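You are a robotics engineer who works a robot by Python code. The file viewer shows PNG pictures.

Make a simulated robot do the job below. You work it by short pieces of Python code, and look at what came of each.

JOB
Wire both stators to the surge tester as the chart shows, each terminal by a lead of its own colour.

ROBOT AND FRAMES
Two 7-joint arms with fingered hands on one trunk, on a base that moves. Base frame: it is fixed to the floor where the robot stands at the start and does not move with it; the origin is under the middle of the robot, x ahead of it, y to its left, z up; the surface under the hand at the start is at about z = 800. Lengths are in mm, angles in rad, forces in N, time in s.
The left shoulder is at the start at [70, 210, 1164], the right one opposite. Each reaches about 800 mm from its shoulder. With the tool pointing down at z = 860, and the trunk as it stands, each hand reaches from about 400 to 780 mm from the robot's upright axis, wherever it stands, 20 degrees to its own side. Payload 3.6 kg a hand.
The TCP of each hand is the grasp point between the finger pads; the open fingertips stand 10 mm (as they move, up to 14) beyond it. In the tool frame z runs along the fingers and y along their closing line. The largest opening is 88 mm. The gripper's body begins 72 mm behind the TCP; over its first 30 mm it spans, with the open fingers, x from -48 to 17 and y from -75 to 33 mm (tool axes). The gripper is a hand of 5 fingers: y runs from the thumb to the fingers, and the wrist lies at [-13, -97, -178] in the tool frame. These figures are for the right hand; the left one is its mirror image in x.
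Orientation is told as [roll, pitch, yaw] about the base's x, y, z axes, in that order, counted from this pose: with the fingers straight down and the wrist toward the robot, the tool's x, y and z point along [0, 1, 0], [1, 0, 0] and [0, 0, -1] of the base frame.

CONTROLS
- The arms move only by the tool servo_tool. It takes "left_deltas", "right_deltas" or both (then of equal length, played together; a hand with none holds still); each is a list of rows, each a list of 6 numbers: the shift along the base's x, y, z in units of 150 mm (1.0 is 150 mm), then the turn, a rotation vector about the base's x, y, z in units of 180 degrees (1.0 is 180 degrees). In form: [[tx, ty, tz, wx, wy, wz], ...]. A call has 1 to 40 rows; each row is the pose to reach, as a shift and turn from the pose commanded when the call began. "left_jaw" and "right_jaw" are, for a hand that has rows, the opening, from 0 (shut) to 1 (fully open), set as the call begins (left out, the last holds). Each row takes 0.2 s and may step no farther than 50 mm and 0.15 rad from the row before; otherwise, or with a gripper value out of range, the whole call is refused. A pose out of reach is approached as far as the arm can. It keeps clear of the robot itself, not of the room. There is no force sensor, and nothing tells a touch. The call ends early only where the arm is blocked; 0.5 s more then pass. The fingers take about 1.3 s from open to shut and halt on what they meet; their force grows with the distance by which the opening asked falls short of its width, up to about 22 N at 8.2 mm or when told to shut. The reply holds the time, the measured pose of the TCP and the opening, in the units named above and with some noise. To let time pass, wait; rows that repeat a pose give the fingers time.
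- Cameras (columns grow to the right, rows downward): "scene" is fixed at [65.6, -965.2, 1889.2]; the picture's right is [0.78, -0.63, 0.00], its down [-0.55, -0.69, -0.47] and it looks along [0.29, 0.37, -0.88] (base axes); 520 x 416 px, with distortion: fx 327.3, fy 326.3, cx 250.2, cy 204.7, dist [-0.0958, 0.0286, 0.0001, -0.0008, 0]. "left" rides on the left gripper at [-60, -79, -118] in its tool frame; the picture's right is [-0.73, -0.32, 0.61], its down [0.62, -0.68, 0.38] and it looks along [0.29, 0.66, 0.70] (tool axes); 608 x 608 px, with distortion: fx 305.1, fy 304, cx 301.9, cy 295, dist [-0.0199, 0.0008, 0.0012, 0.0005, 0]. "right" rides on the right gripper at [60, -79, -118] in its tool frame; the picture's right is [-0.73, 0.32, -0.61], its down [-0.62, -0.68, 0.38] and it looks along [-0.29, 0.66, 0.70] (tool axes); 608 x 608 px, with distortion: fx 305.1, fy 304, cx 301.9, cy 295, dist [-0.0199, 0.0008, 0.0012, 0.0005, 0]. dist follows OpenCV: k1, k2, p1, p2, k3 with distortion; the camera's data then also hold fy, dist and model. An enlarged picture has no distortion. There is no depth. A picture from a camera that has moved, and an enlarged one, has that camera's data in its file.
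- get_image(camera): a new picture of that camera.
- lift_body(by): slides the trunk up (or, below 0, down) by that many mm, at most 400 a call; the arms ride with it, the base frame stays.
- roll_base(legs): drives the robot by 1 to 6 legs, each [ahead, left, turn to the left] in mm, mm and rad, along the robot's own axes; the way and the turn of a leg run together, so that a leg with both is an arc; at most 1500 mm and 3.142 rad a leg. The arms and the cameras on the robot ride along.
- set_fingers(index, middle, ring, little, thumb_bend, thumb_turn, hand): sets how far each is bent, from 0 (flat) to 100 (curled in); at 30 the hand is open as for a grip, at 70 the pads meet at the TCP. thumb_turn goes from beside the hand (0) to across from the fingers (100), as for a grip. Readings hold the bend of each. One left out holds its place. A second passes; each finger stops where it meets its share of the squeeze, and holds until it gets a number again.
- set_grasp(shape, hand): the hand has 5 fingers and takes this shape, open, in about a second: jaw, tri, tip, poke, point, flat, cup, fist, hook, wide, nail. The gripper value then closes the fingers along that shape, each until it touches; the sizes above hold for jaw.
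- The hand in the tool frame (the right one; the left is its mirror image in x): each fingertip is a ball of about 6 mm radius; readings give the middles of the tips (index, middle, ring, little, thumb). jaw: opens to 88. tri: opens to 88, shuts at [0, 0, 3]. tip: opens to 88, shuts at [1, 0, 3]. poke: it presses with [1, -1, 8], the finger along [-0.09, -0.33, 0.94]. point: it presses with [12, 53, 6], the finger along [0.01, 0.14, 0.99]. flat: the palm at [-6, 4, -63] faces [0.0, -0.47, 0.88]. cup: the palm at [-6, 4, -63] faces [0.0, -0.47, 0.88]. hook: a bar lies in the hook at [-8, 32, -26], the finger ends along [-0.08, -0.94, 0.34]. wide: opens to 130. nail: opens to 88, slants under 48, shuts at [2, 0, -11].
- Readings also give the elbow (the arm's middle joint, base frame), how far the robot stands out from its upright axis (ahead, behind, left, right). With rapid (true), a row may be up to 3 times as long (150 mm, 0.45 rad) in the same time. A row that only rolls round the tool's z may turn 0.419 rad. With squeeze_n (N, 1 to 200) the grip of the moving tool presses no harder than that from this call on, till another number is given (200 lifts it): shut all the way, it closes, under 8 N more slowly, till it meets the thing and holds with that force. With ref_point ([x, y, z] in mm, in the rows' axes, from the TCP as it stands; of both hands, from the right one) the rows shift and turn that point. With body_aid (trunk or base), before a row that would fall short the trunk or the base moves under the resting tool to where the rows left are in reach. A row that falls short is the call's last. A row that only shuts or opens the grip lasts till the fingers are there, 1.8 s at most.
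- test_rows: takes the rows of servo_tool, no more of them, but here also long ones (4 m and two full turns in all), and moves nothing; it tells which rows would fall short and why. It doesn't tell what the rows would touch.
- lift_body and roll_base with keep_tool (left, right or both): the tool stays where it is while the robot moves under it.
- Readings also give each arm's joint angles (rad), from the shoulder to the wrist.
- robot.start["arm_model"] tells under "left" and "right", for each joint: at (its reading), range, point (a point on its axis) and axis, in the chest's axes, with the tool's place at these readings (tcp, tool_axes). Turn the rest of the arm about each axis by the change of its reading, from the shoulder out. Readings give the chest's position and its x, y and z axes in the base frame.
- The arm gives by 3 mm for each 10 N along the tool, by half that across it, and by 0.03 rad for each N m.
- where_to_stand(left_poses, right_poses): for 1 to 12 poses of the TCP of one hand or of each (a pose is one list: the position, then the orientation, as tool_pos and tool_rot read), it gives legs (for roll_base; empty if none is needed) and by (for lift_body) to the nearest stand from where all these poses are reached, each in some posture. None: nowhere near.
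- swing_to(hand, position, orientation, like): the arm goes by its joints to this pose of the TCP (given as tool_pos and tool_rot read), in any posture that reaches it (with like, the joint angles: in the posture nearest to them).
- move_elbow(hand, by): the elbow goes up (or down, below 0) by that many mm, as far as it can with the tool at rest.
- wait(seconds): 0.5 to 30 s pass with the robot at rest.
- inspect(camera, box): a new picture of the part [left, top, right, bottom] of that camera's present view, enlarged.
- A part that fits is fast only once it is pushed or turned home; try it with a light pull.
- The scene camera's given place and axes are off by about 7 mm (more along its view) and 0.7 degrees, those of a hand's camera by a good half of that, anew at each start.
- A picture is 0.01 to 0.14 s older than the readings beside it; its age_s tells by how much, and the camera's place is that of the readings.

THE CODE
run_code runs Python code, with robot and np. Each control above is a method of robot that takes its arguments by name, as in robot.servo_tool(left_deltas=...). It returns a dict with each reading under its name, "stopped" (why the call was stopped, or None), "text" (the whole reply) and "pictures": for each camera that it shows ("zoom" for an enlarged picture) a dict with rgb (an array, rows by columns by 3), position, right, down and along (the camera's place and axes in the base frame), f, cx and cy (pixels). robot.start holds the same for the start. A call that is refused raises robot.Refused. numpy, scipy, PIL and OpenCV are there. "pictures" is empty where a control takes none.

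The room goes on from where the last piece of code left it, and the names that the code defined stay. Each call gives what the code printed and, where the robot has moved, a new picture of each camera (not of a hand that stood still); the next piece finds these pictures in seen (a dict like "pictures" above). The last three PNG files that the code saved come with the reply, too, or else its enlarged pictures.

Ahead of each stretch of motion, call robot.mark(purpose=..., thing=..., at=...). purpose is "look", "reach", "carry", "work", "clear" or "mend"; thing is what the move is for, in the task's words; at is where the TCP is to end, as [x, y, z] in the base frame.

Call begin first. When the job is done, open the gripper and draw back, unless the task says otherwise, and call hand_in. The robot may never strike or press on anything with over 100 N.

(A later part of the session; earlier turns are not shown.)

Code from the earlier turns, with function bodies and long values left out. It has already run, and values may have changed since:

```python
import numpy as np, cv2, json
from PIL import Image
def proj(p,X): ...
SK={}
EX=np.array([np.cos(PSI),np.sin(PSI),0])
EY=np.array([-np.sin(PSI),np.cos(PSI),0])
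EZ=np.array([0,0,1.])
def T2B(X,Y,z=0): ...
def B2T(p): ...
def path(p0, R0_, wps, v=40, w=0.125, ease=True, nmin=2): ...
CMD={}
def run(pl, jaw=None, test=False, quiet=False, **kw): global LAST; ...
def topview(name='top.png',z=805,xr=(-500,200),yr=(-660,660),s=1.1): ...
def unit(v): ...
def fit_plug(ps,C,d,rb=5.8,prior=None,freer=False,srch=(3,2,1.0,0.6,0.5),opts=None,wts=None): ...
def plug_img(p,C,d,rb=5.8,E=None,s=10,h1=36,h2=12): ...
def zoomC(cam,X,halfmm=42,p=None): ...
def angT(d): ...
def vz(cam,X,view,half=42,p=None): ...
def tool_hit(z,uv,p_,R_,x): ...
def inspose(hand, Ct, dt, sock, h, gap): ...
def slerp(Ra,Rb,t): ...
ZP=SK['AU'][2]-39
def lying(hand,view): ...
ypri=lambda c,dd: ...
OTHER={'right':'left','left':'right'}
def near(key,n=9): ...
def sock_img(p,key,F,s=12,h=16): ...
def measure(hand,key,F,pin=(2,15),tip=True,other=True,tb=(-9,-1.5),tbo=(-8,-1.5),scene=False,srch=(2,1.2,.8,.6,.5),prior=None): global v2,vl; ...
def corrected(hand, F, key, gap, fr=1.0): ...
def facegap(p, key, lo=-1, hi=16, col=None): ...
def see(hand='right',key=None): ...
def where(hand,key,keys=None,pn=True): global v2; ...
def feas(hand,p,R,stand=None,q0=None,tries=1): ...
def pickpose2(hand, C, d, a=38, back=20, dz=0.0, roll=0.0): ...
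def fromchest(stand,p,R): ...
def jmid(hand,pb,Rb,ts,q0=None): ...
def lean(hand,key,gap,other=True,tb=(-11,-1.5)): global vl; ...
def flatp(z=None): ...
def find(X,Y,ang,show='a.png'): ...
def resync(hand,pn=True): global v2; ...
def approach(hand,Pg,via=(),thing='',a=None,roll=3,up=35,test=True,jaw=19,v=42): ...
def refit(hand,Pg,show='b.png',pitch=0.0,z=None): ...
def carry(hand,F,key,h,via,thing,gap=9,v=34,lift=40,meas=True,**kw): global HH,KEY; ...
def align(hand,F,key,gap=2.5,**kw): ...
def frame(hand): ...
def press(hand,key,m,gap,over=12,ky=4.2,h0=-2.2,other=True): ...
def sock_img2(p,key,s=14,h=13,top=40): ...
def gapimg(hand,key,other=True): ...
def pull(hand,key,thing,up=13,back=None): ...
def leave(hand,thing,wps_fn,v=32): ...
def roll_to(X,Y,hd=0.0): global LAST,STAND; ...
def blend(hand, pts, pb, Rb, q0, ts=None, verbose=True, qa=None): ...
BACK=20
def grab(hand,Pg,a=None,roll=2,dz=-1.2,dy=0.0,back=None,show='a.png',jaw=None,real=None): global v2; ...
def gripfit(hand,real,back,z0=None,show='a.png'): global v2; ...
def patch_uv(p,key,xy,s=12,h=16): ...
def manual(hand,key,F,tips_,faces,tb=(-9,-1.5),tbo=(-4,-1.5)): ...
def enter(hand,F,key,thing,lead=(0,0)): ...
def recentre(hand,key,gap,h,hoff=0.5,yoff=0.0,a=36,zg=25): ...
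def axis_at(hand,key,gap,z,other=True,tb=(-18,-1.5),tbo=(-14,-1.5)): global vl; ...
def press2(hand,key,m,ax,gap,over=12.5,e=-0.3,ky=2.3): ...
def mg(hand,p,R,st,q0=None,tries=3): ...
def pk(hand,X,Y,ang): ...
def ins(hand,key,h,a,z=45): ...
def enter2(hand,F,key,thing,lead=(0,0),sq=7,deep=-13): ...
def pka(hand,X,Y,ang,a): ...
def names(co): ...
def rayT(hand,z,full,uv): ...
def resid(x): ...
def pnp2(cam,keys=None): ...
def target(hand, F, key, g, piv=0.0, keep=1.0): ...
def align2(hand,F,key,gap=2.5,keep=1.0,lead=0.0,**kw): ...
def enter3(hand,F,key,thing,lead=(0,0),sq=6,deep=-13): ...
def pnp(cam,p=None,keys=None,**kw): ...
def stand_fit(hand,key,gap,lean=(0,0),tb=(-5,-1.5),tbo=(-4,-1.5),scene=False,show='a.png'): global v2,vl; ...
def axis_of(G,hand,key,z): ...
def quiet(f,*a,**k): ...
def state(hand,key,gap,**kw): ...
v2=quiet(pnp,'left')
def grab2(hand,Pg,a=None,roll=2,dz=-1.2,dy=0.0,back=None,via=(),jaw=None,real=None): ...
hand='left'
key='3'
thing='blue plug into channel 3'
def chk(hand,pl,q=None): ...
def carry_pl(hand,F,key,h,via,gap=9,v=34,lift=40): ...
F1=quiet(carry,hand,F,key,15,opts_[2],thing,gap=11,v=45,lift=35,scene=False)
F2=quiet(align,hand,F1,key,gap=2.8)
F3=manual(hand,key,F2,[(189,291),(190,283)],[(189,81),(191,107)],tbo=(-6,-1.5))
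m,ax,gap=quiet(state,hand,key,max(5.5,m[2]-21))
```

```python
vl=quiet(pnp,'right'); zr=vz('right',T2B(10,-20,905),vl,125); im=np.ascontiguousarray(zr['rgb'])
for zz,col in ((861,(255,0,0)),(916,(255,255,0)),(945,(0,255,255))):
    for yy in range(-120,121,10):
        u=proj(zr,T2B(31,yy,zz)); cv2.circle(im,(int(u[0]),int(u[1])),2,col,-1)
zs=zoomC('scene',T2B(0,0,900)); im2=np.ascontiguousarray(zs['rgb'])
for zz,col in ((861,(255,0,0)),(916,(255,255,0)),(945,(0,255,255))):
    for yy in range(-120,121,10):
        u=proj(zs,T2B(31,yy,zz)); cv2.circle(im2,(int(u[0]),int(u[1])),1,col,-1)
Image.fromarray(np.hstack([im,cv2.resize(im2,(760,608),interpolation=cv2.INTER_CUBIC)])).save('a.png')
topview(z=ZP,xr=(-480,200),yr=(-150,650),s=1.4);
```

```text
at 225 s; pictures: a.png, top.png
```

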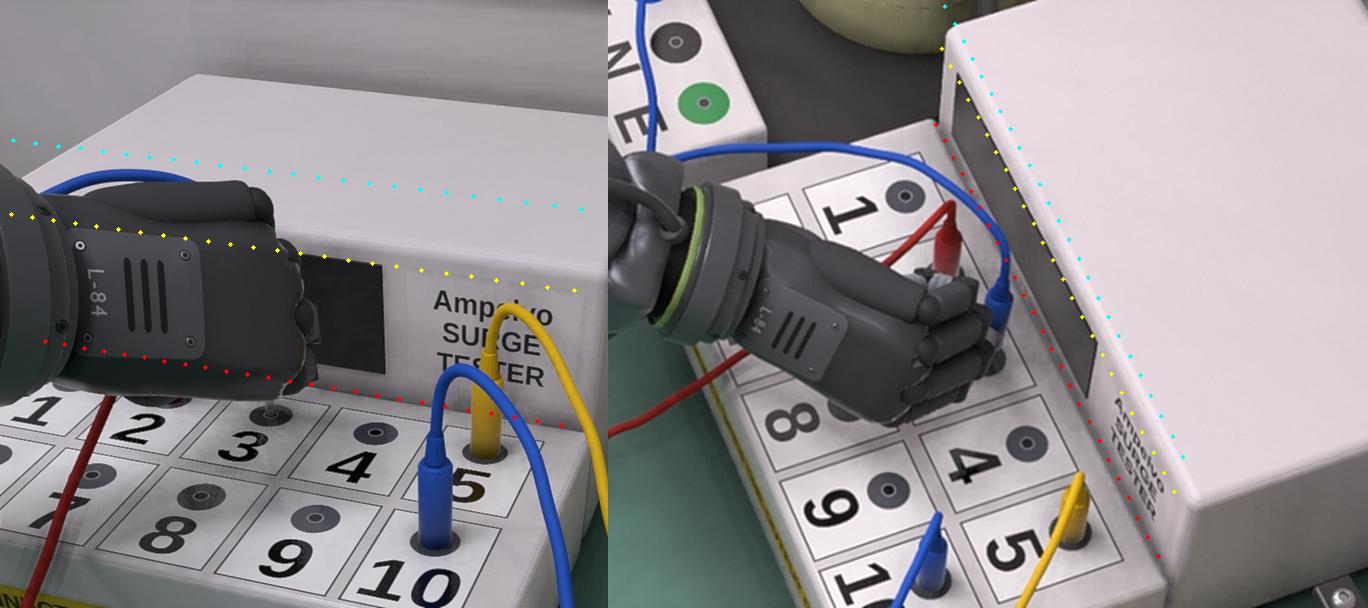

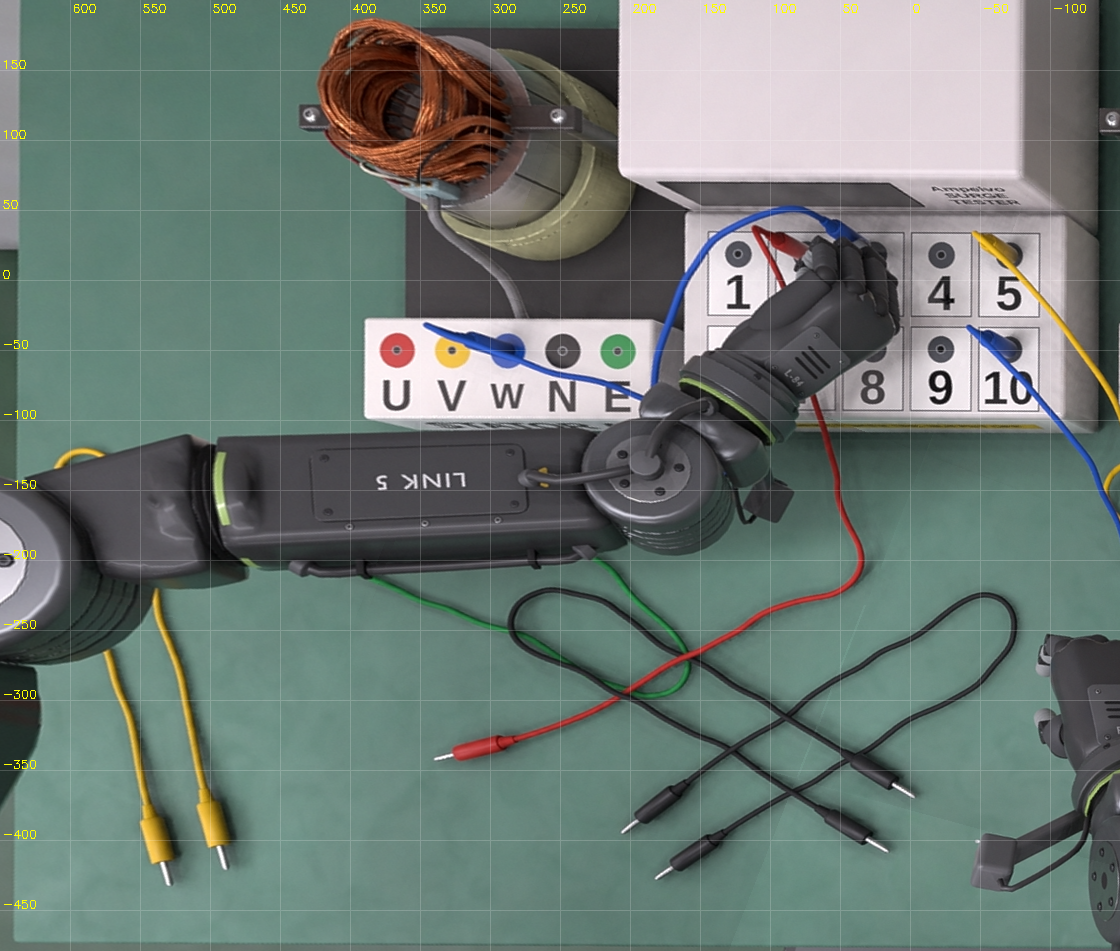

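```python
robot.mark(purpose='mend',thing=thing,at=(SK[key]+36*EZ).round().tolist())
m=quiet(recentre,hand,key,12.2,12,hoff=2.2,yoff=-1.5,a=50,zg=24)
m,ax,gap=quiet(state,hand,key,12.2,lean=(3,2))
```

```text
left t=227.0 T [  6.95  -2.82 899.2 ] err(T) [ 6.25 -0.89 -1.4 ] rot err mrad [-1.89  0.76 -1.47] w 17.0 q [ 1.55  0.09 -1.95  1.1   0.81 -0.61  0.28] elb [-229.  326. 1141.] 
pinch rel socket h 3.8 y -0.4 z 35.5 gap [6.8  7.35 7.7  7.6  7.2  6.75] [0.2, 14.6, 3.4] [-0.3, -14.9, 2.3]
pinch rel socket h 3.8 y -0.4 z 35.5 gap [6.8  7.35 7.7  7.6  7.2  6.75] [0.2, 14.6, 3.4] [-0.3, -14.9, 2.3]
gap 12.2, top leans h 3.9 y -3.1 deg [{'b': (20, 26, 0.02), 'p': (14, 14, 0.05), 'f': (8, 8, 0.04)}, {'b': (16, 26, -0.1), 'p': (8, 13, 0.05), 'f': (8, 8, -0.0)}]
axis at the pinch h 2.6 y -2.3
at 227 s; pictures: scene, left, a.png
```

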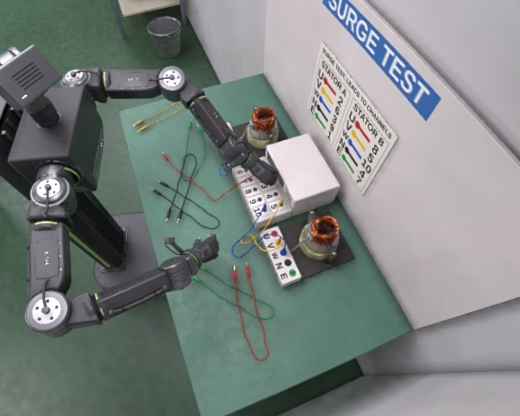

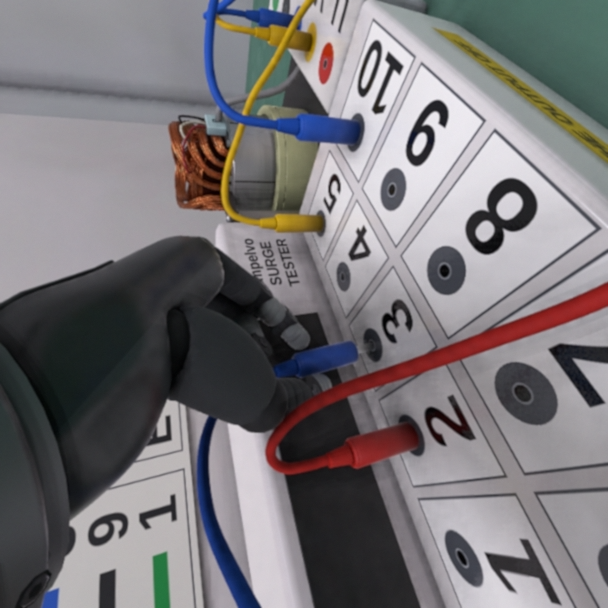

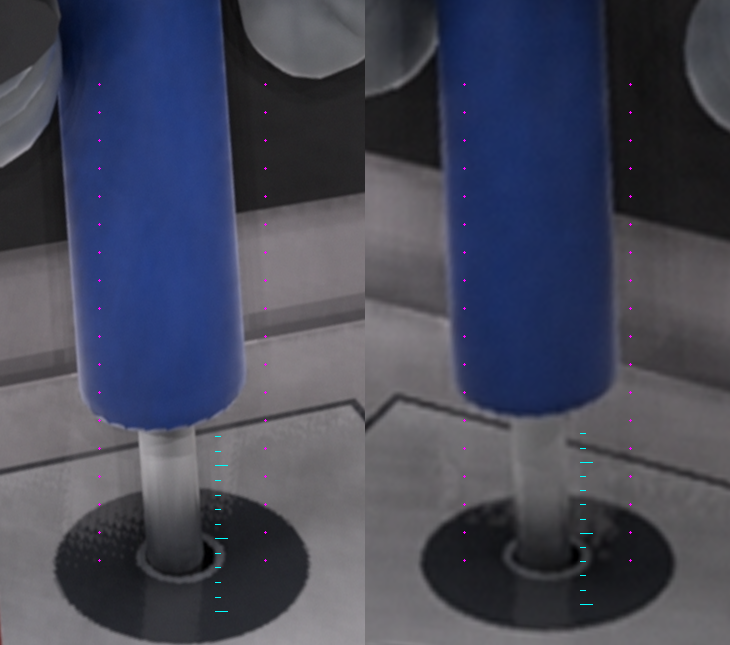

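```python
p0,Rr=CMD[hand]; h_,y=frame(hand)
robot.mark(purpose='work',thing=thing,at=(p0-18*EZ).round().tolist())
pc=p0-2.4*h_+0.3*y
quiet(run,{hand:[(pc,Rr)]*3+[(pc+0.4*h_-3*EZ,Rr),(pc+0.8*h_-6.5*EZ,Rr),(pc+1.0*h_-9.5*EZ-0.3*y,Rr)]},jaw={hand:0},squeeze_n=14)
m,ax,gap=quiet(state,hand,key,6)
```

```text
left t=229.3 T [  3.23  -4.65 893.  ] err(T) [ 3.9  -2.43  1.9 ] rot err mrad [-7.06 -0.73 -0.46] w 0.0 q [ 1.53  0.09 -1.95  1.09  0.78 -0.6   0.3 ] elb [-230.  327. 1136.] 
pinch rel socket h 1.3 y 0.1 z 28.3 gap [5.9  5.95 2.35 6.65 6.55 6.1 ] [-0.5, 5.4, 3.8] [1.6, -11.2, 3.2]
gap 6.3, top leans h 0.3 y -2.3 deg [{'b': (15, 24, -0.07), 'f': (6, 8, 0.01)}, {'b': (14, 24, -0.22), 'f': (6, 8, 0.08)}]
axis at the pinch h 0.2 y -1.3
at 230 s; pictures: scene, left, a.png
```

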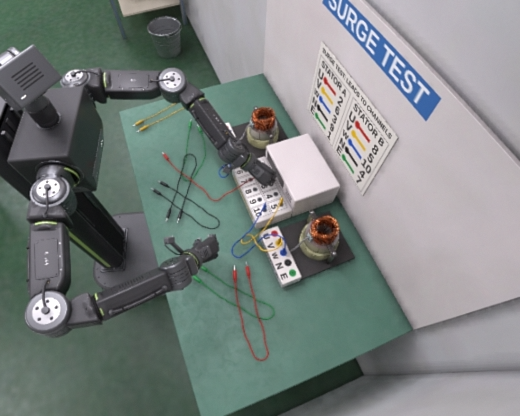

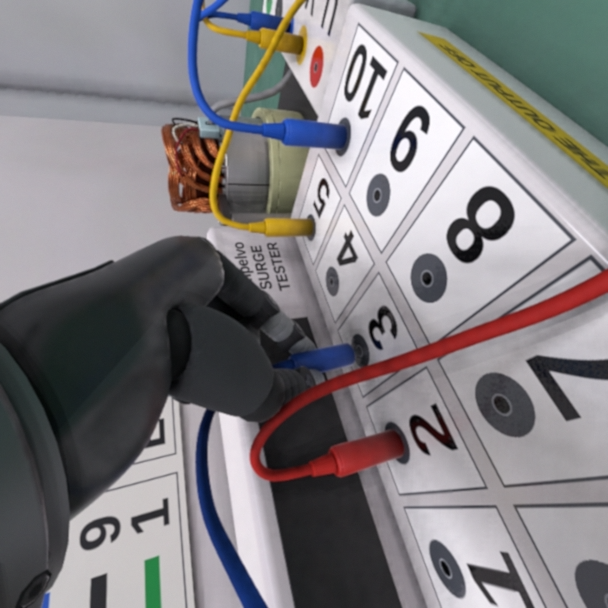

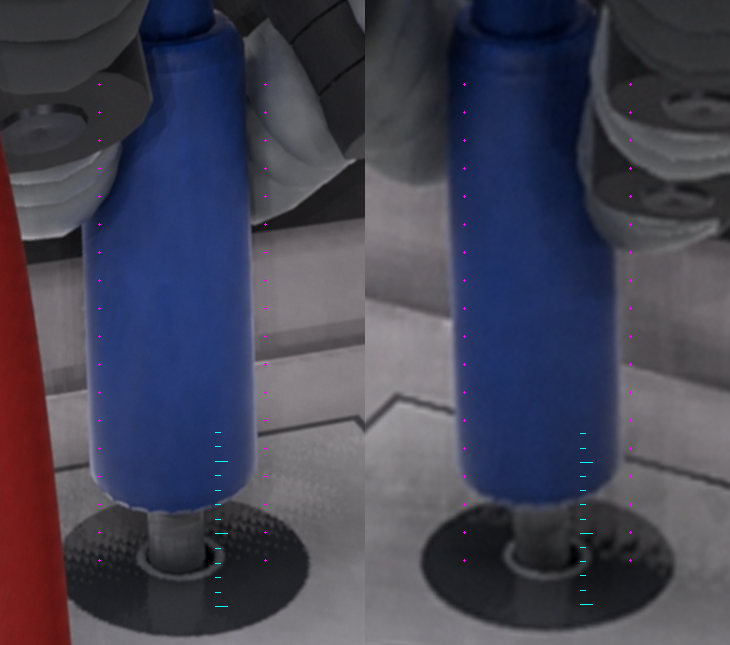

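```python
p0,Rr=CMD[hand]; h_,y=frame(hand)
quiet(run,{hand:[(p0-3.5*EZ+0.6*y,Rr),(p0-7.5*EZ+0.3*y,Rr),(p0-11*EZ,Rr)]},squeeze_n=21)
m,ax,gap=quiet(state,hand,key,1)
```

```text
left t=230.5 T [  3.9   -4.12 884.2 ] err(T) [ 4.57 -1.9   4.1 ] rot err mrad [-9.15 -1.53 -0.45] w 0.0 q [ 1.51  0.08 -1.95  1.08  0.75 -0.59  0.3 ] elb [-235.  323. 1127.] 
pinch rel socket h 1.1 y 0.3 z 20.7 gap [-0.1   0.15  0.1   0.35  1.3   0.4 ] [-1.1, 7.3, 4.3] [3.4, -10.6, 2.9]
gap 0.3, top leans h 0.2 y -1.0 deg [{'b': (15, 20, -0.13), 'f': (6, 8, 0.17)}, {'b': (9, 20, -0.28), 'f': (7, 7, -0.04)}]
axis at the pinch h 0.1 y -0.6
at 231 s; pictures: scene, left, a.png
```

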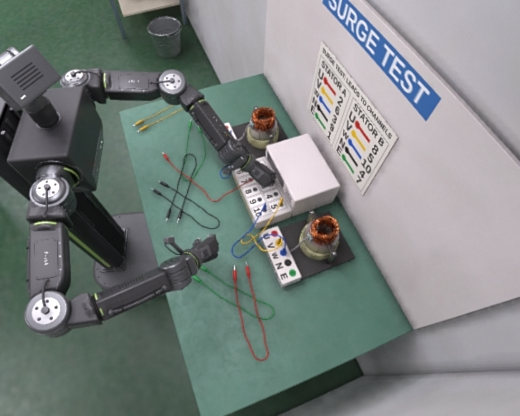

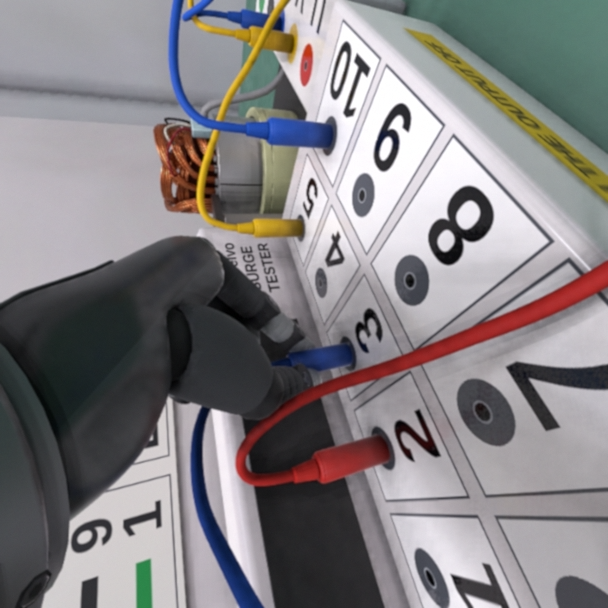

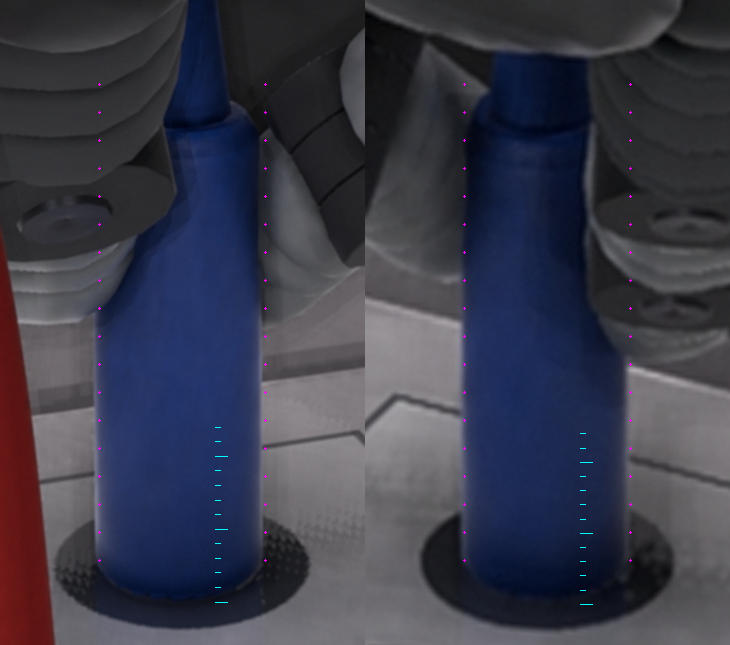

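```python
m=quiet(pull,hand,key,'blue plug in channel 3',up=10,back=0.3*frame(hand)[1])
Pk=find(-360,14,241)
vl=quiet(pnp,'right'); zr=vz('right',Pk[0]-8*Pk[1],vl,45)
Fk=fit_plug([zr],*Pk,rb=5.9,prior=flatp(),srch=(3,2,1.2,.8,.6)); print(B2T(Fk['C']),angT(Fk['d']),Fk['info'])
Image.fromarray(plug_img(zr,Fk['C'],Fk['d'],5.9,Fk['E'][0],h1=60,h2=40)).save('b.png')
pG,RG=pickpose2('left',*Pk,a=38,back=BACK,roll=3); print(feas('left',pG,RG,q0=np.array([1.2,1.0,-1.6,2.0,1.8,-0.8,-0.7]))[:3])
```

```text
left t=232.0 T [  3.21  -3.92 887.6 ] err(T) [ 3.81 -1.41 -2.5 ] rot err mrad [-3.78  1.95 -0.47] w 0.0 q [ 1.52  0.09 -1.94  1.09  0.77 -0.61  0.3 ] elb [-233.  326. 1131.] 
pinch rel socket h 1.6 y 0.4 z 24.3 gap [-0.25  0.65 -0.15  0.25  0.3   0.2 ] [-3.5, 6.7, 3.4] [-0.1, -11.1, 2.7]
scene fit [-359.33   12.38  806.93] 237.6 [{'b': (32, 32, 0.0), 'p': (15, 28, -0.16), 'f': (8, 8, 0.05), 't': (0, 3, -0.28)}]

[-359.15   11.81  806.93] 237.74161023705716 [{'b': (56, 56, 0.06), 'p': (14, 28, -0.24), 'f': (6, 8, 0.0), 't': (3, 3, 0.02)}]
(array([ 0.69,  0.47, -1.46,  2.07,  0.27, -0.93,  1.61]), np.float64(2.599430139875318e-13), np.float64(0.4474806107557474))
at 232 s; pictures: scene, left, c.png, a.png, b.png
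```

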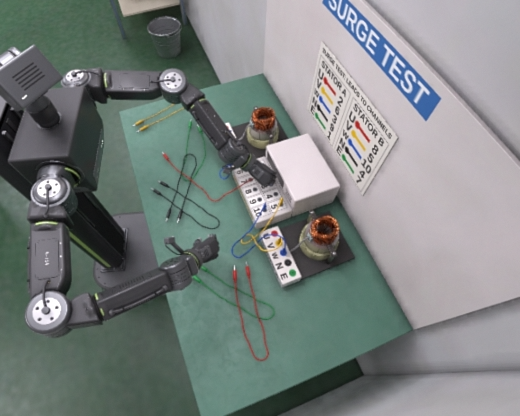

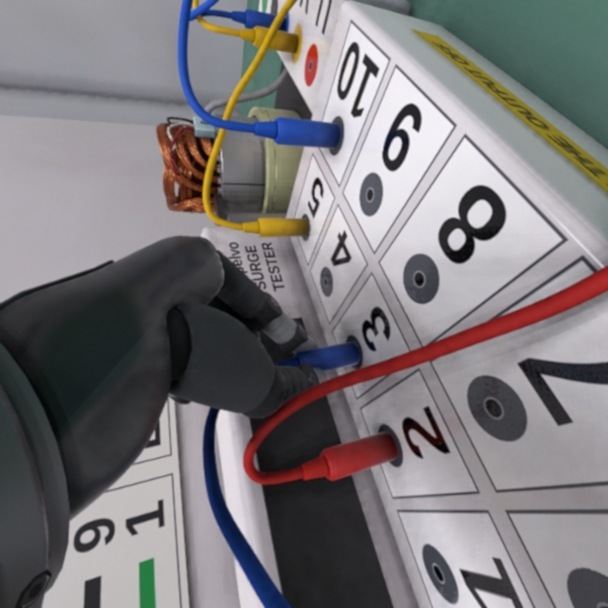

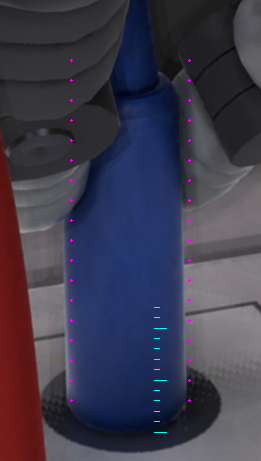

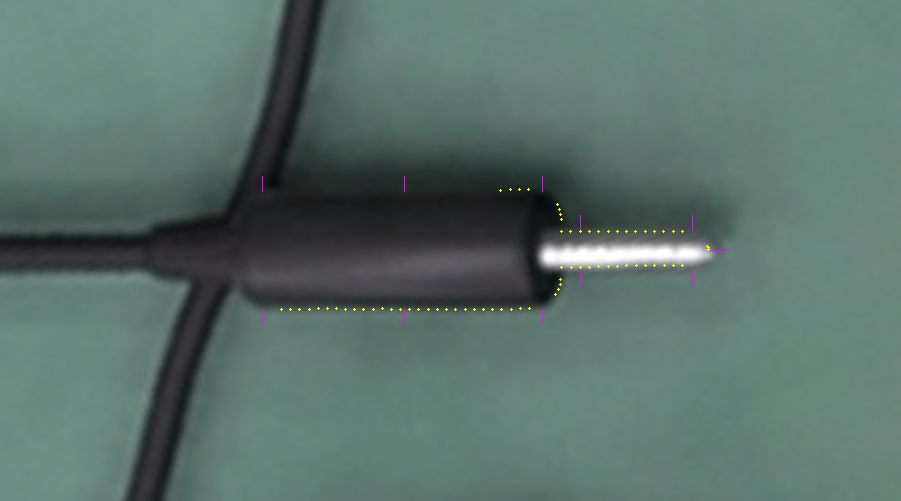

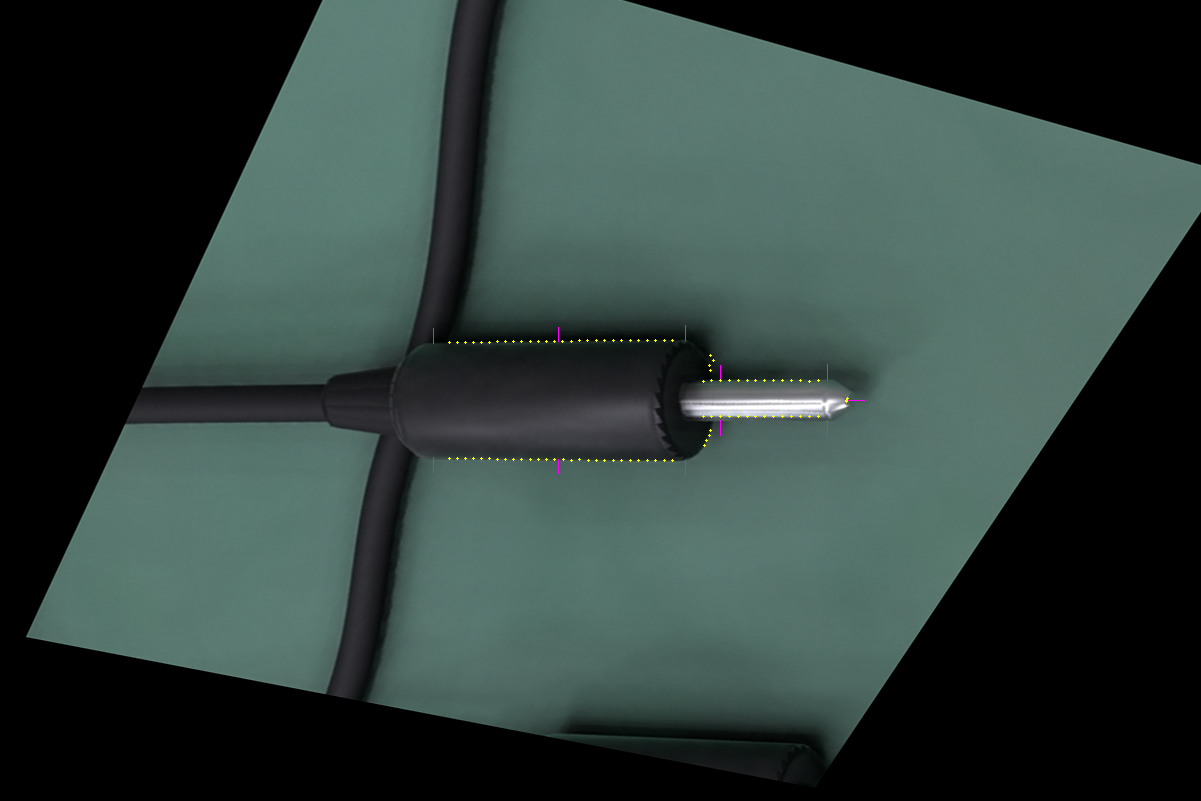

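```python
Pk=(Fk['C'],Fk['d'])
pG,RG=pickpose2('left',*Pk,a=38,back=18,roll=3)
p0,Rr=CMD['left']; h_,y=frame('left')
wf=lambda p0,Rr,h_,y:[(p0-85*h_+30*EZ+8*y,slerp(Rr,RG,0.1)),(T2B(-210,-10,935),slerp(Rr,RG,0.65)),(pG+45*EZ,RG)]
print(chk('left',path(p0,Rr,[(p0-30*h_+5*EZ,Rr)]+wf(p0,Rr,h_,y),36,0.14))[0])
quiet(leave,'left','blue plug in channel 3',wf,v=36)
robot.mark(purpose='reach',thing='black plug for terminal N of stator A',at=pG.round().tolist())
def refit2(hand,Pg,cams=None,tb=(-6,-1.5),show='b.png'):
    global vl
    resync(hand); ps=[vz(hand,Pg[0]-4*Pg[1],v2,40)]; o=[dict(tb=tb,tip=False)]
    for c_ in cams or [OTHER[hand]]:
        if c_=='scene': ps.append(zoomC('scene',Pg[0]-8*Pg[1]))
        else: vl=pnp(c_); ps.append(vz(c_,Pg[0]-8*Pg[1],vl,45))
        o.append(dict(tip=False))
    F=fit_plug(ps,*Pg,rb=5.92,opts=o,prior=lambda c,dd:np.array([dd[2]/0.08,(c[2]-ZP)/0.5]),srch=(2.5,1.8,1.2,.8,.6)); print('fit',B2T(F['C']),round(angT(F['d']),1),'pitch %.1f'%np.degrees(F['d'][2]),F['info'])
    if show: Image.fromarray(np.vstack([plug_img(q,F['C'],F['d'],5.9,E,h1=45,h2=18) for q,E in zip(ps,F['E'])])).save(show)
    return F['C'],F['d']
Pk2=quiet(refit2,'left',Pk)
```

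```text
[0.53 0.53 0.51 0.51 0.52 0.53 0.55 0.56 0.57 0.57 0.52 0.45 0.39 0.36 0.35]
16 rows: every row is in reach
left t=236.7 T [-346.44   28.21  853.9 ] err(T) [ 1.79 -0.16  0.09] rot err mrad [-0.84 -2.68  1.83] w 19.7 q [ 0.95  0.48 -1.58  2.17  0.34 -1.    1.8 ] elb [-272.  455.  993.] 
fit [-359.19   11.77  807.15] 237.6 pitch -0.3 [{'b': (4, 5, 0.15), 'p': (12, 26, -0.49), 'f': (7, 8, 0.02)}, {'b': (56, 56, 0.02), 'p': (14, 28, -0.24), 'f': (6, 8, -0.0)}]
at 237 s; pictures: scene, left, b.png
```

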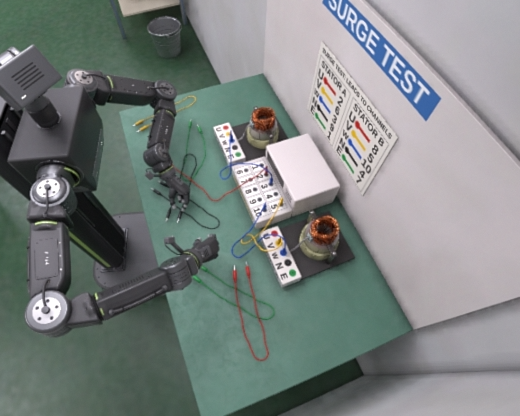

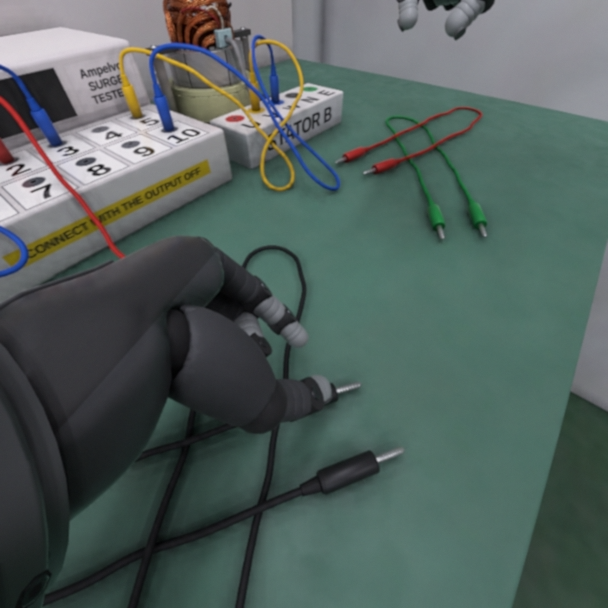

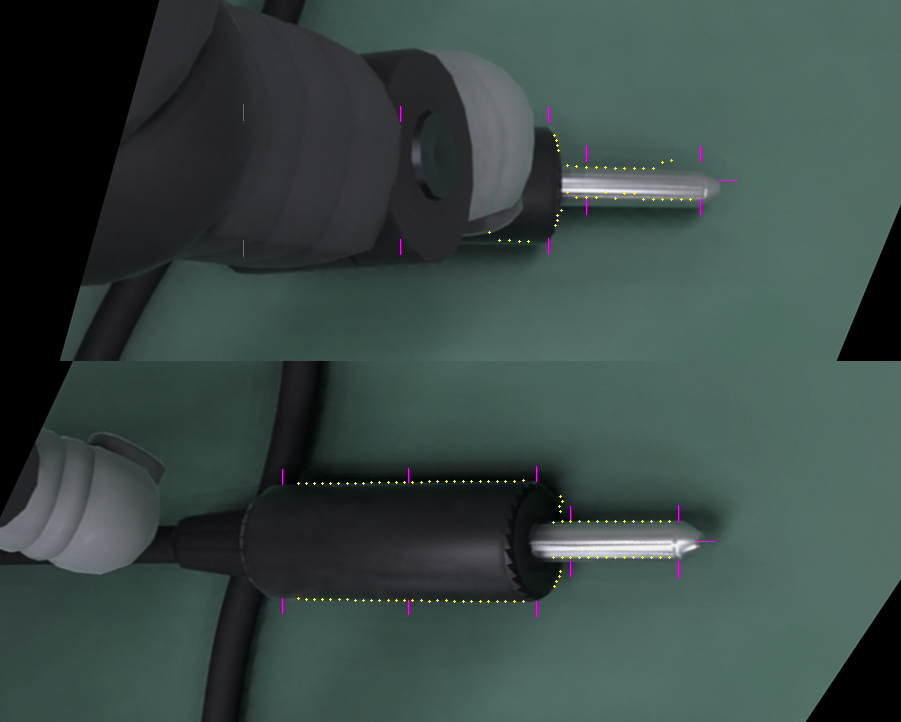

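```python
F=quiet(grab2,'left',Pk2,a=38,dz=-1.4,back=19,dy=-0.3)
```

```text
left t=237.9 T [-343.25   30.71  808.1 ] err(T) [4.73 1.39 0.38] rot err mrad [-11.09  -2.16   0.41] w 20.0 q [ 0.85  0.49 -1.62  2.08  0.21 -0.89  1.8 ] elb [-288.  469.  971.] 
  open tips [-0.8, 15.3, 3.3] [0.3, -15.7, 2.0]
left t=239.0 T [-343.25   30.4   810.6 ] err(T) [4.73 1.08 2.88] rot err mrad [-11.09  -2.17   2.41] w 7.6 q [ 0.85  0.49 -1.62  2.08  0.2  -0.89  1.8 ] elb [-286.  467.  970.] 
  shut tips [-1.4, 10.0, 4.7] [0.9, -11.2, 1.9]
in hand C [-15.18   1.15  15.99] d [-0.786, 0.034, 0.617] a 38.2 skew 2.0 tip [-29.32   1.77  27.1 ] [{'b': (20, 20, -0.0), 'p': (28, 28, -0.04), 'f': (8, 8, -0.0), 't': (3, 3, -0.01)}]
  grip 19.7 behind the face, off the line 1.0 axis z 807.4
at 239 s; pictures: scene, left, a.png
```

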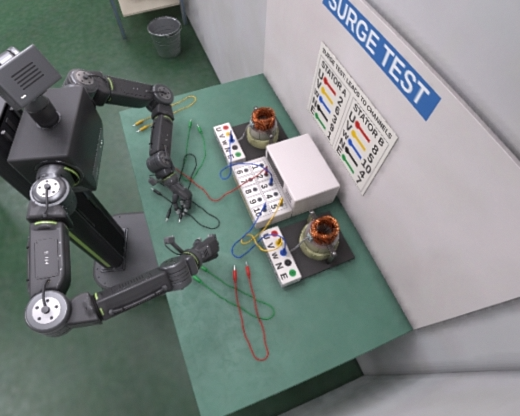

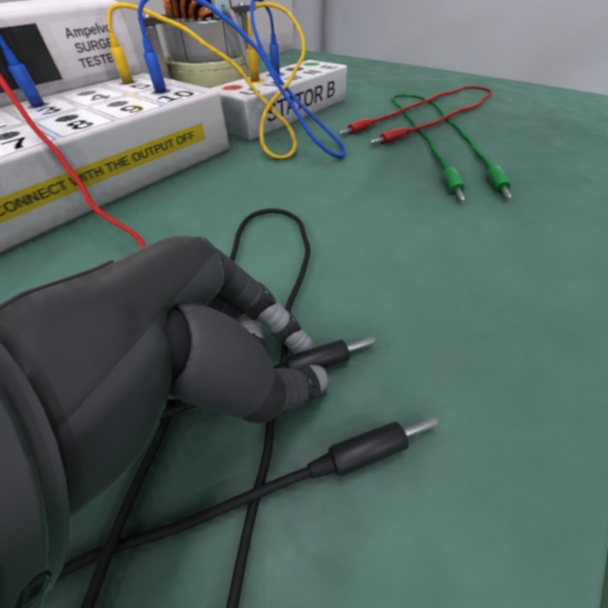

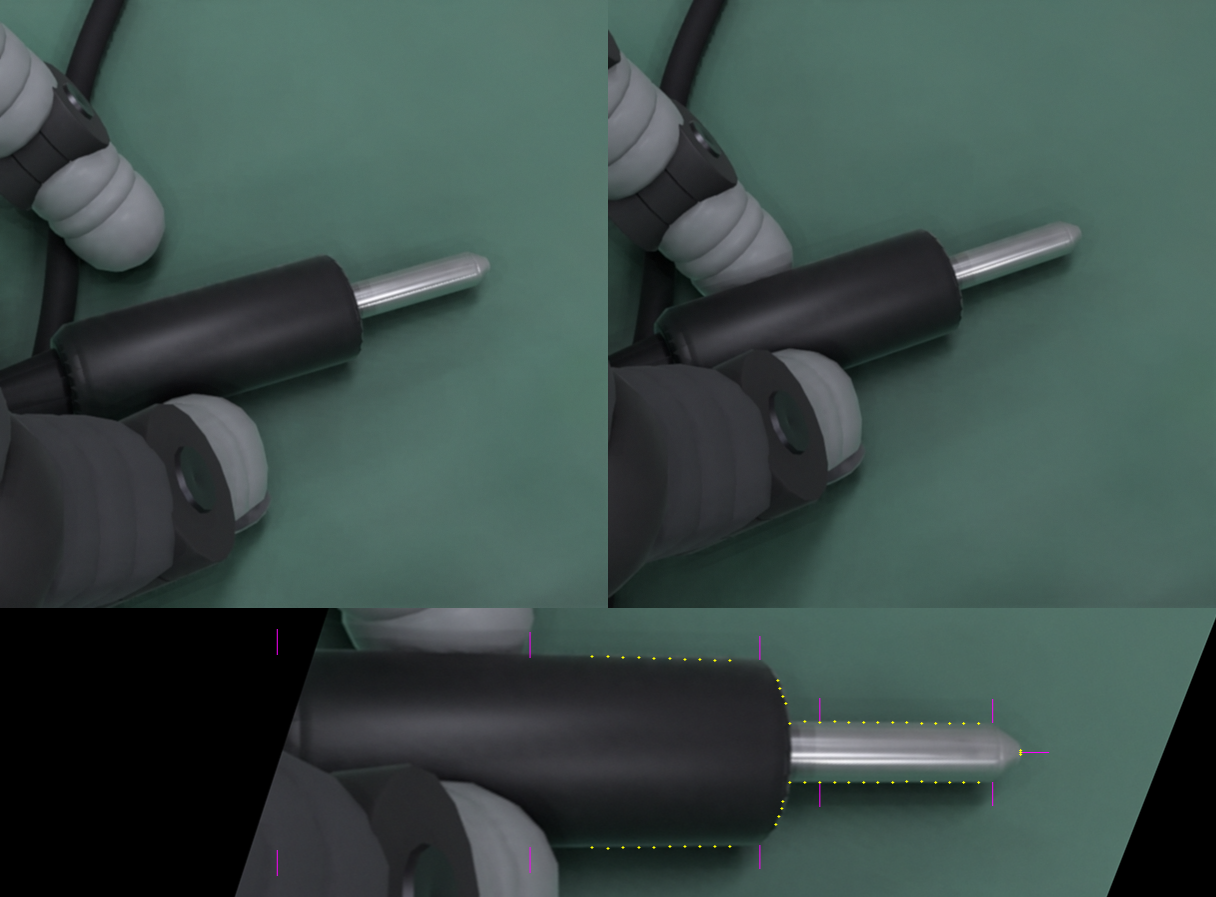

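```python
vl=quiet(pnp,'right'); Image.fromarray(np.hstack([vz('right',T2B(-70,170,880),vl,150)['rgb'],cv2.resize(zoomC('scene',T2B(-80,180,860))['rgb'],(760,608),interpolation=cv2.INTER_CUBIC)])).save('a.png')
```

```text
at 239 s; pictures: a.png
```

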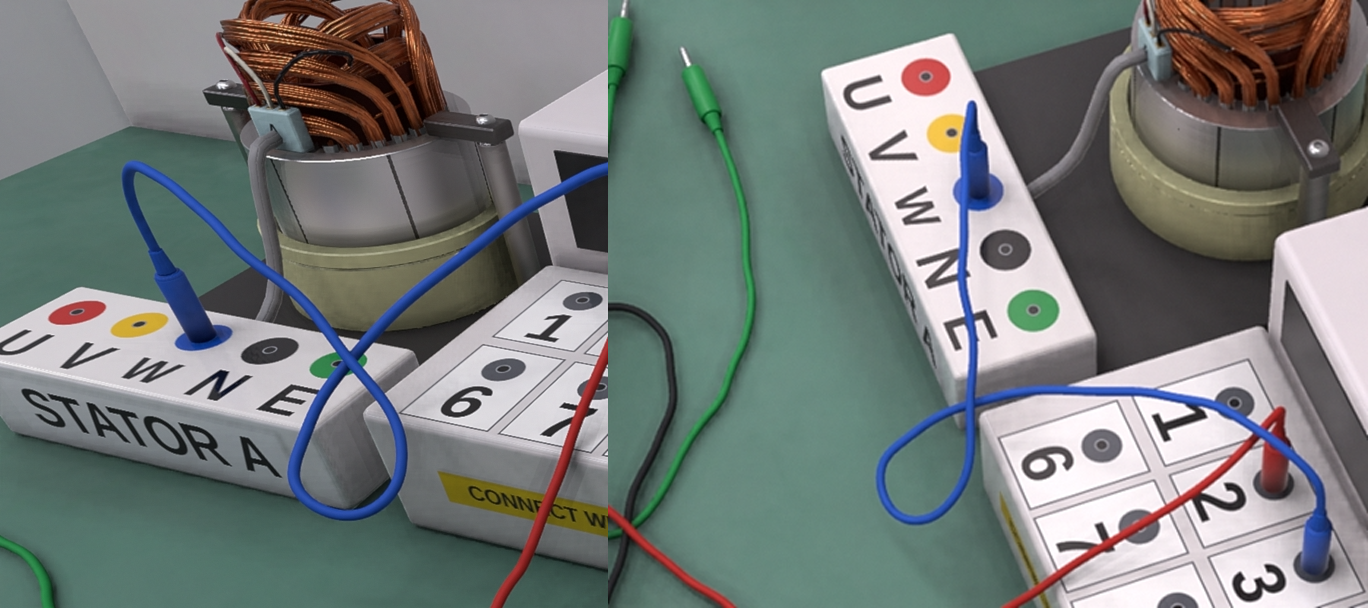

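```python
hand='left'; key='AN'; thing='black plug into terminal N of stator A'
via=[(T2B(-270,85,925),0.3),(T2B(-150,180,985),0.8),((-4,0,55),1.0)]
print(chk(hand,carry_pl(hand,F,key,12,via,11,42,35))[0])
F1=quiet(carry,hand,F,key,12,via,thing,gap=11,v=42,lift=35,scene=False)
```

```text
[0.43 0.39 0.32 0.28 0.26 0.25 0.24 0.23 0.22 0.21 0.21 0.21 0.23 0.3  0.38 0.43 0.47 0.48]
18 rows: every row is in reach
left t=243.2 T [-60.22 220.44 894.3 ] err(T) [ 2.89  1.85 -2.47] rot err mrad [-3.23  2.16 -7.61] w 4.5 q [ 1.5   0.85 -1.95  2.02  0.16 -0.87  0.46] elb [-252.  554. 1127.] 
  tips [-1.3, 9.2, 4.1] [0.0, -10.7, 2.9]
in hand [-19.2   -0.36   9.62] a 18.6 skew -1.2 [{'b': (15, 16, -0.02), 'p': (26, 28, 0.01), 'f': (8, 8, -0.03), 't': (0, 3, 0.5)}, {'b': (11, 14, -0.01), 'p': (27, 28, -0.0), 'f': (8, 8, 0.04), 't': (0, 3, 0.34)}]
TIP-SOCKET X -11.59 Y 1.85 z 10.89 | lean X -19.4 Y -0.8 deg | face gap 27.83
at 243 s; pictures: scene, left, a.png
```

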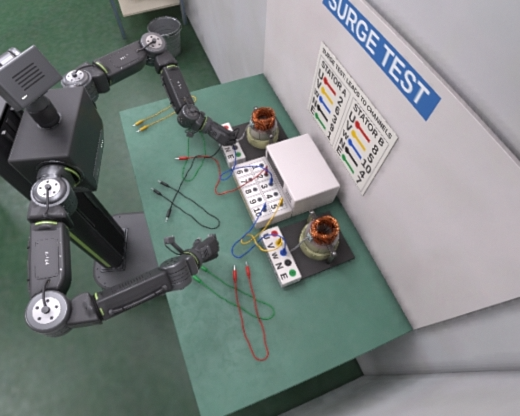

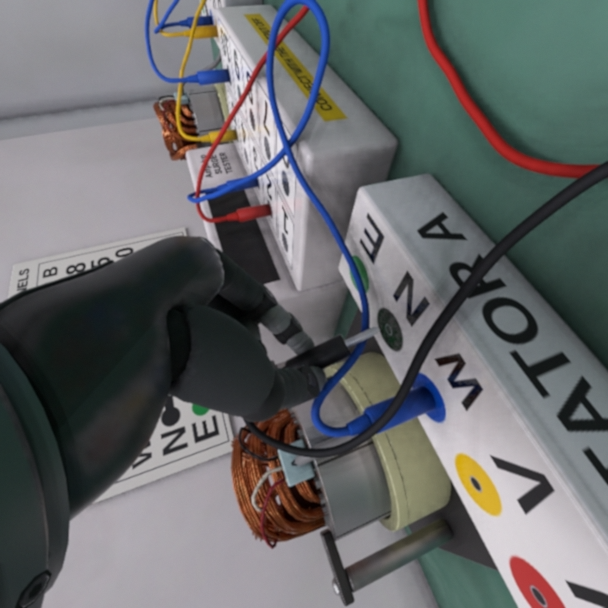

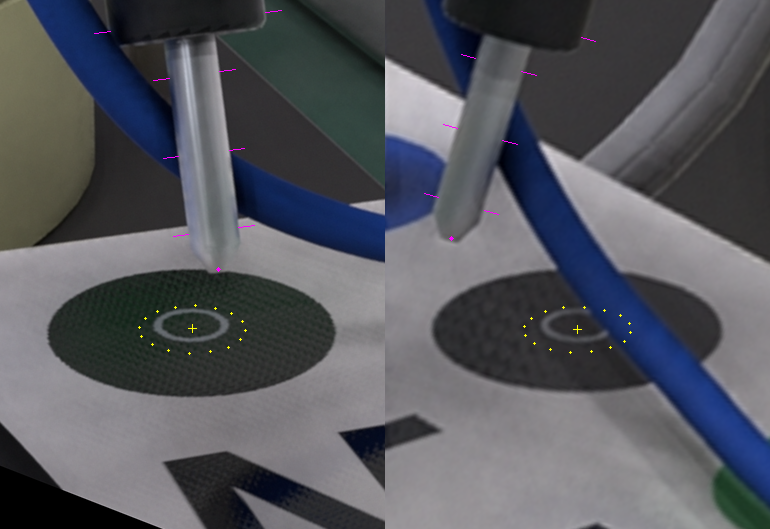

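```python
Image.fromarray(np.hstack([vz('right',T2B(-65,215,880),vl,75)['rgb'],vz('left',T2B(-65,222,875),v2,45)['rgb'],cv2.resize(zoomC('scene',T2B(-80,200,870))['rgb'],(760,608),interpolation=cv2.INTER_CUBIC)])).save('a.png')
topview(z=ZP,xr=(-480,100),yr=(-150,650),s=1.4);
```

```text
at 243 s; pictures: a.png, top.png
```

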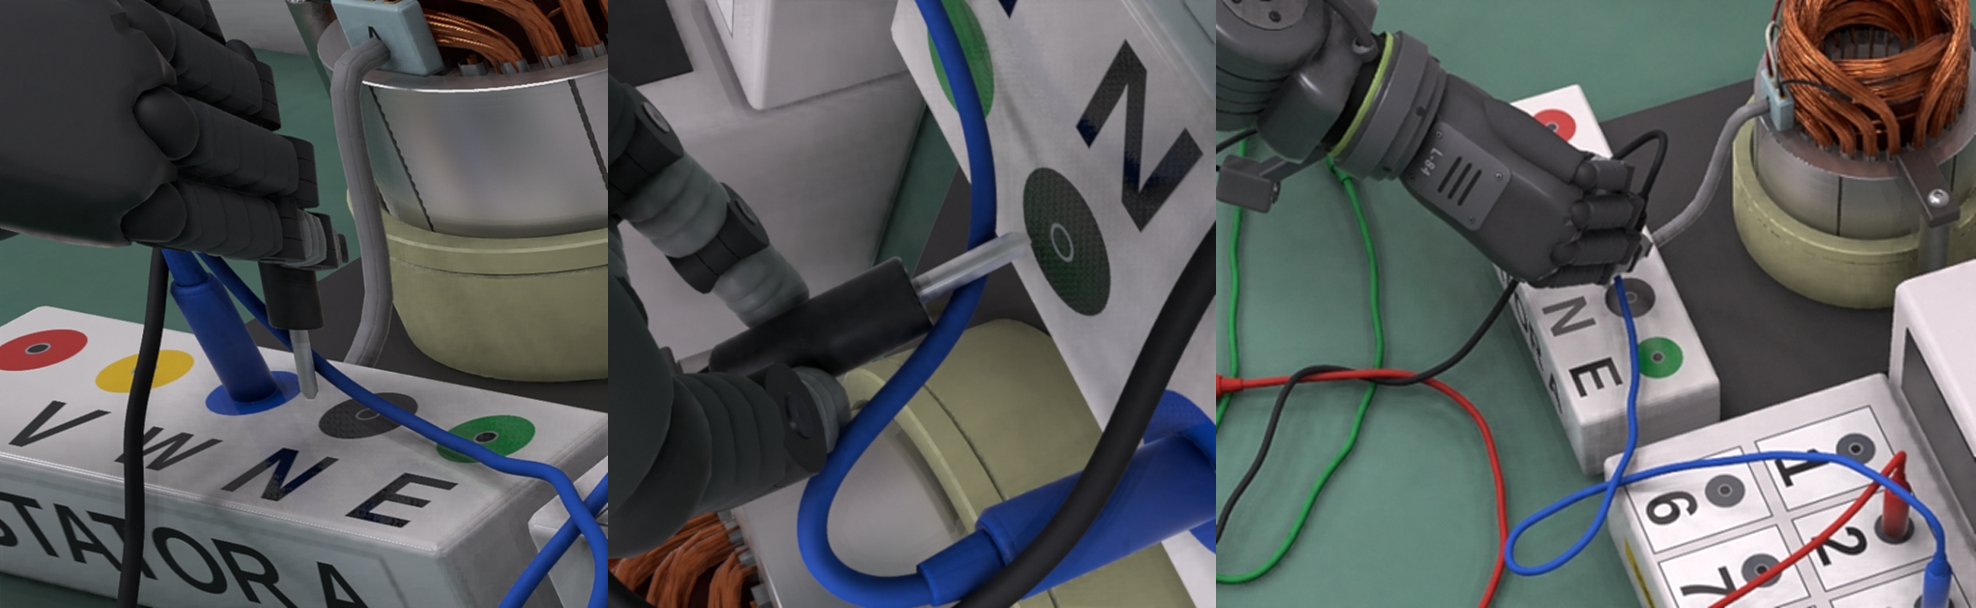

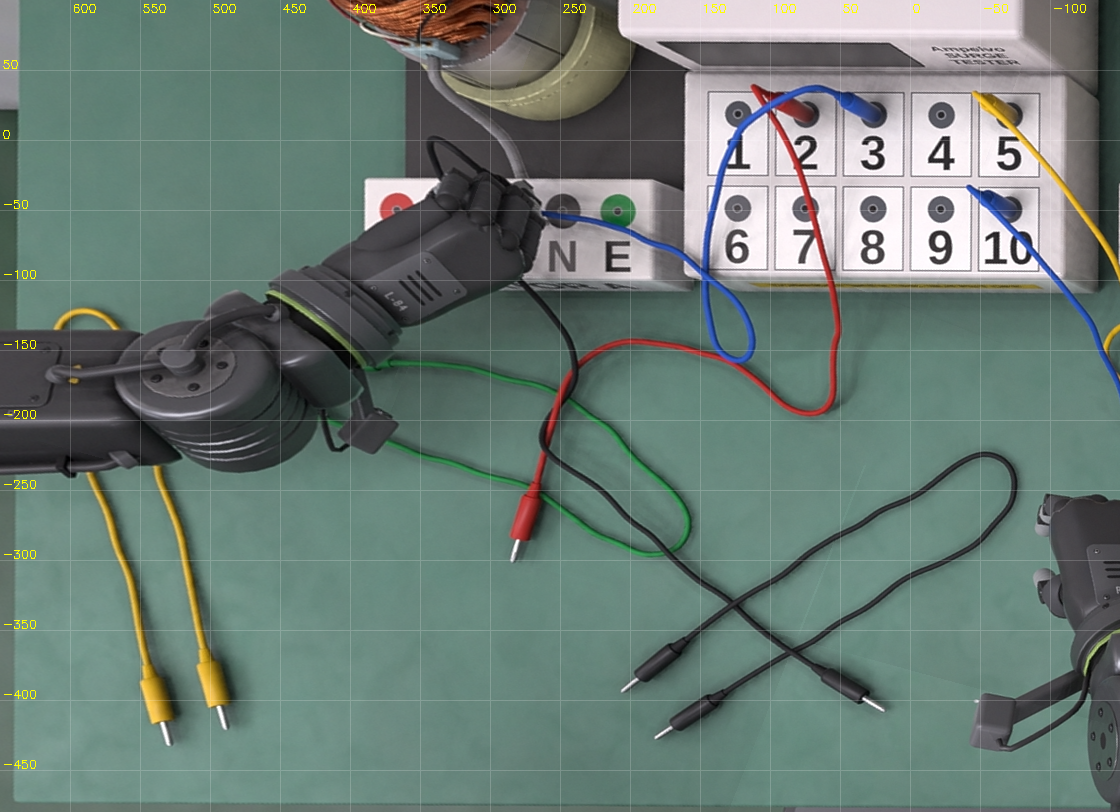

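```python
robot.mark(purpose='mend',thing=thing,at=corrected(hand,F1,key,45)[0].round().tolist())
p0,Rr=CMD[hand]; p1,R1=corrected(hand,F1,key,50,fr=0.75); p1=p1+4*EX
pl=path(p0,Rr,[(p0+38*EZ+1*EX,slerp(Rr,R1,0.3)),(p1,R1)],v=18,w=0.1)
print(chk(hand,pl)[0])
quiet(run,{hand:pl})
F2=quiet(measure,hand,key,F1,srch=(3.5,2.5,1.8,1.2,.8,.6,.5))
Image.fromarray(np.hstack([vz('right',T2B(-65,215,890),vl,85)['rgb'],cv2.resize(zoomC('scene',T2B(-80,200,870))['rgb'],(760,608),interpolation=cv2.INTER_CUBIC)])).save('b.png')
```

```text
[0.48 0.45 0.42 0.4  0.39 0.4 ]
left t=244.9 T [-53.92 217.85 935.7 ] err(T) [ 3.47  1.54 -1.59] rot err mrad [  1.93   7.03 -11.03] w 4.4 q [ 1.45  0.85 -1.92  2.08 -0.12 -1.02  0.48] elb [-254.  554. 1128.] 
in hand [-19.32   0.5   10.9 ] a 19.6 skew 1.2 [{'b': (16, 16, 0.03), 'p': (24, 27, 0.0), 'f': (8, 8, 0.0), 't': (0, 3, 0.74)}, {'b': (14, 14, -0.1), 'p': (25, 25, -0.0), 'f': (8, 8, -0.01), 't': (0, 3, 0.36)}]
TIP-SOCKET X 5.83 Y -1.98 z 49.04 | lean X -3.9 Y -2.3 deg | face gap 66.98
at 245 s; pictures: scene, left, a.png, b.png
```

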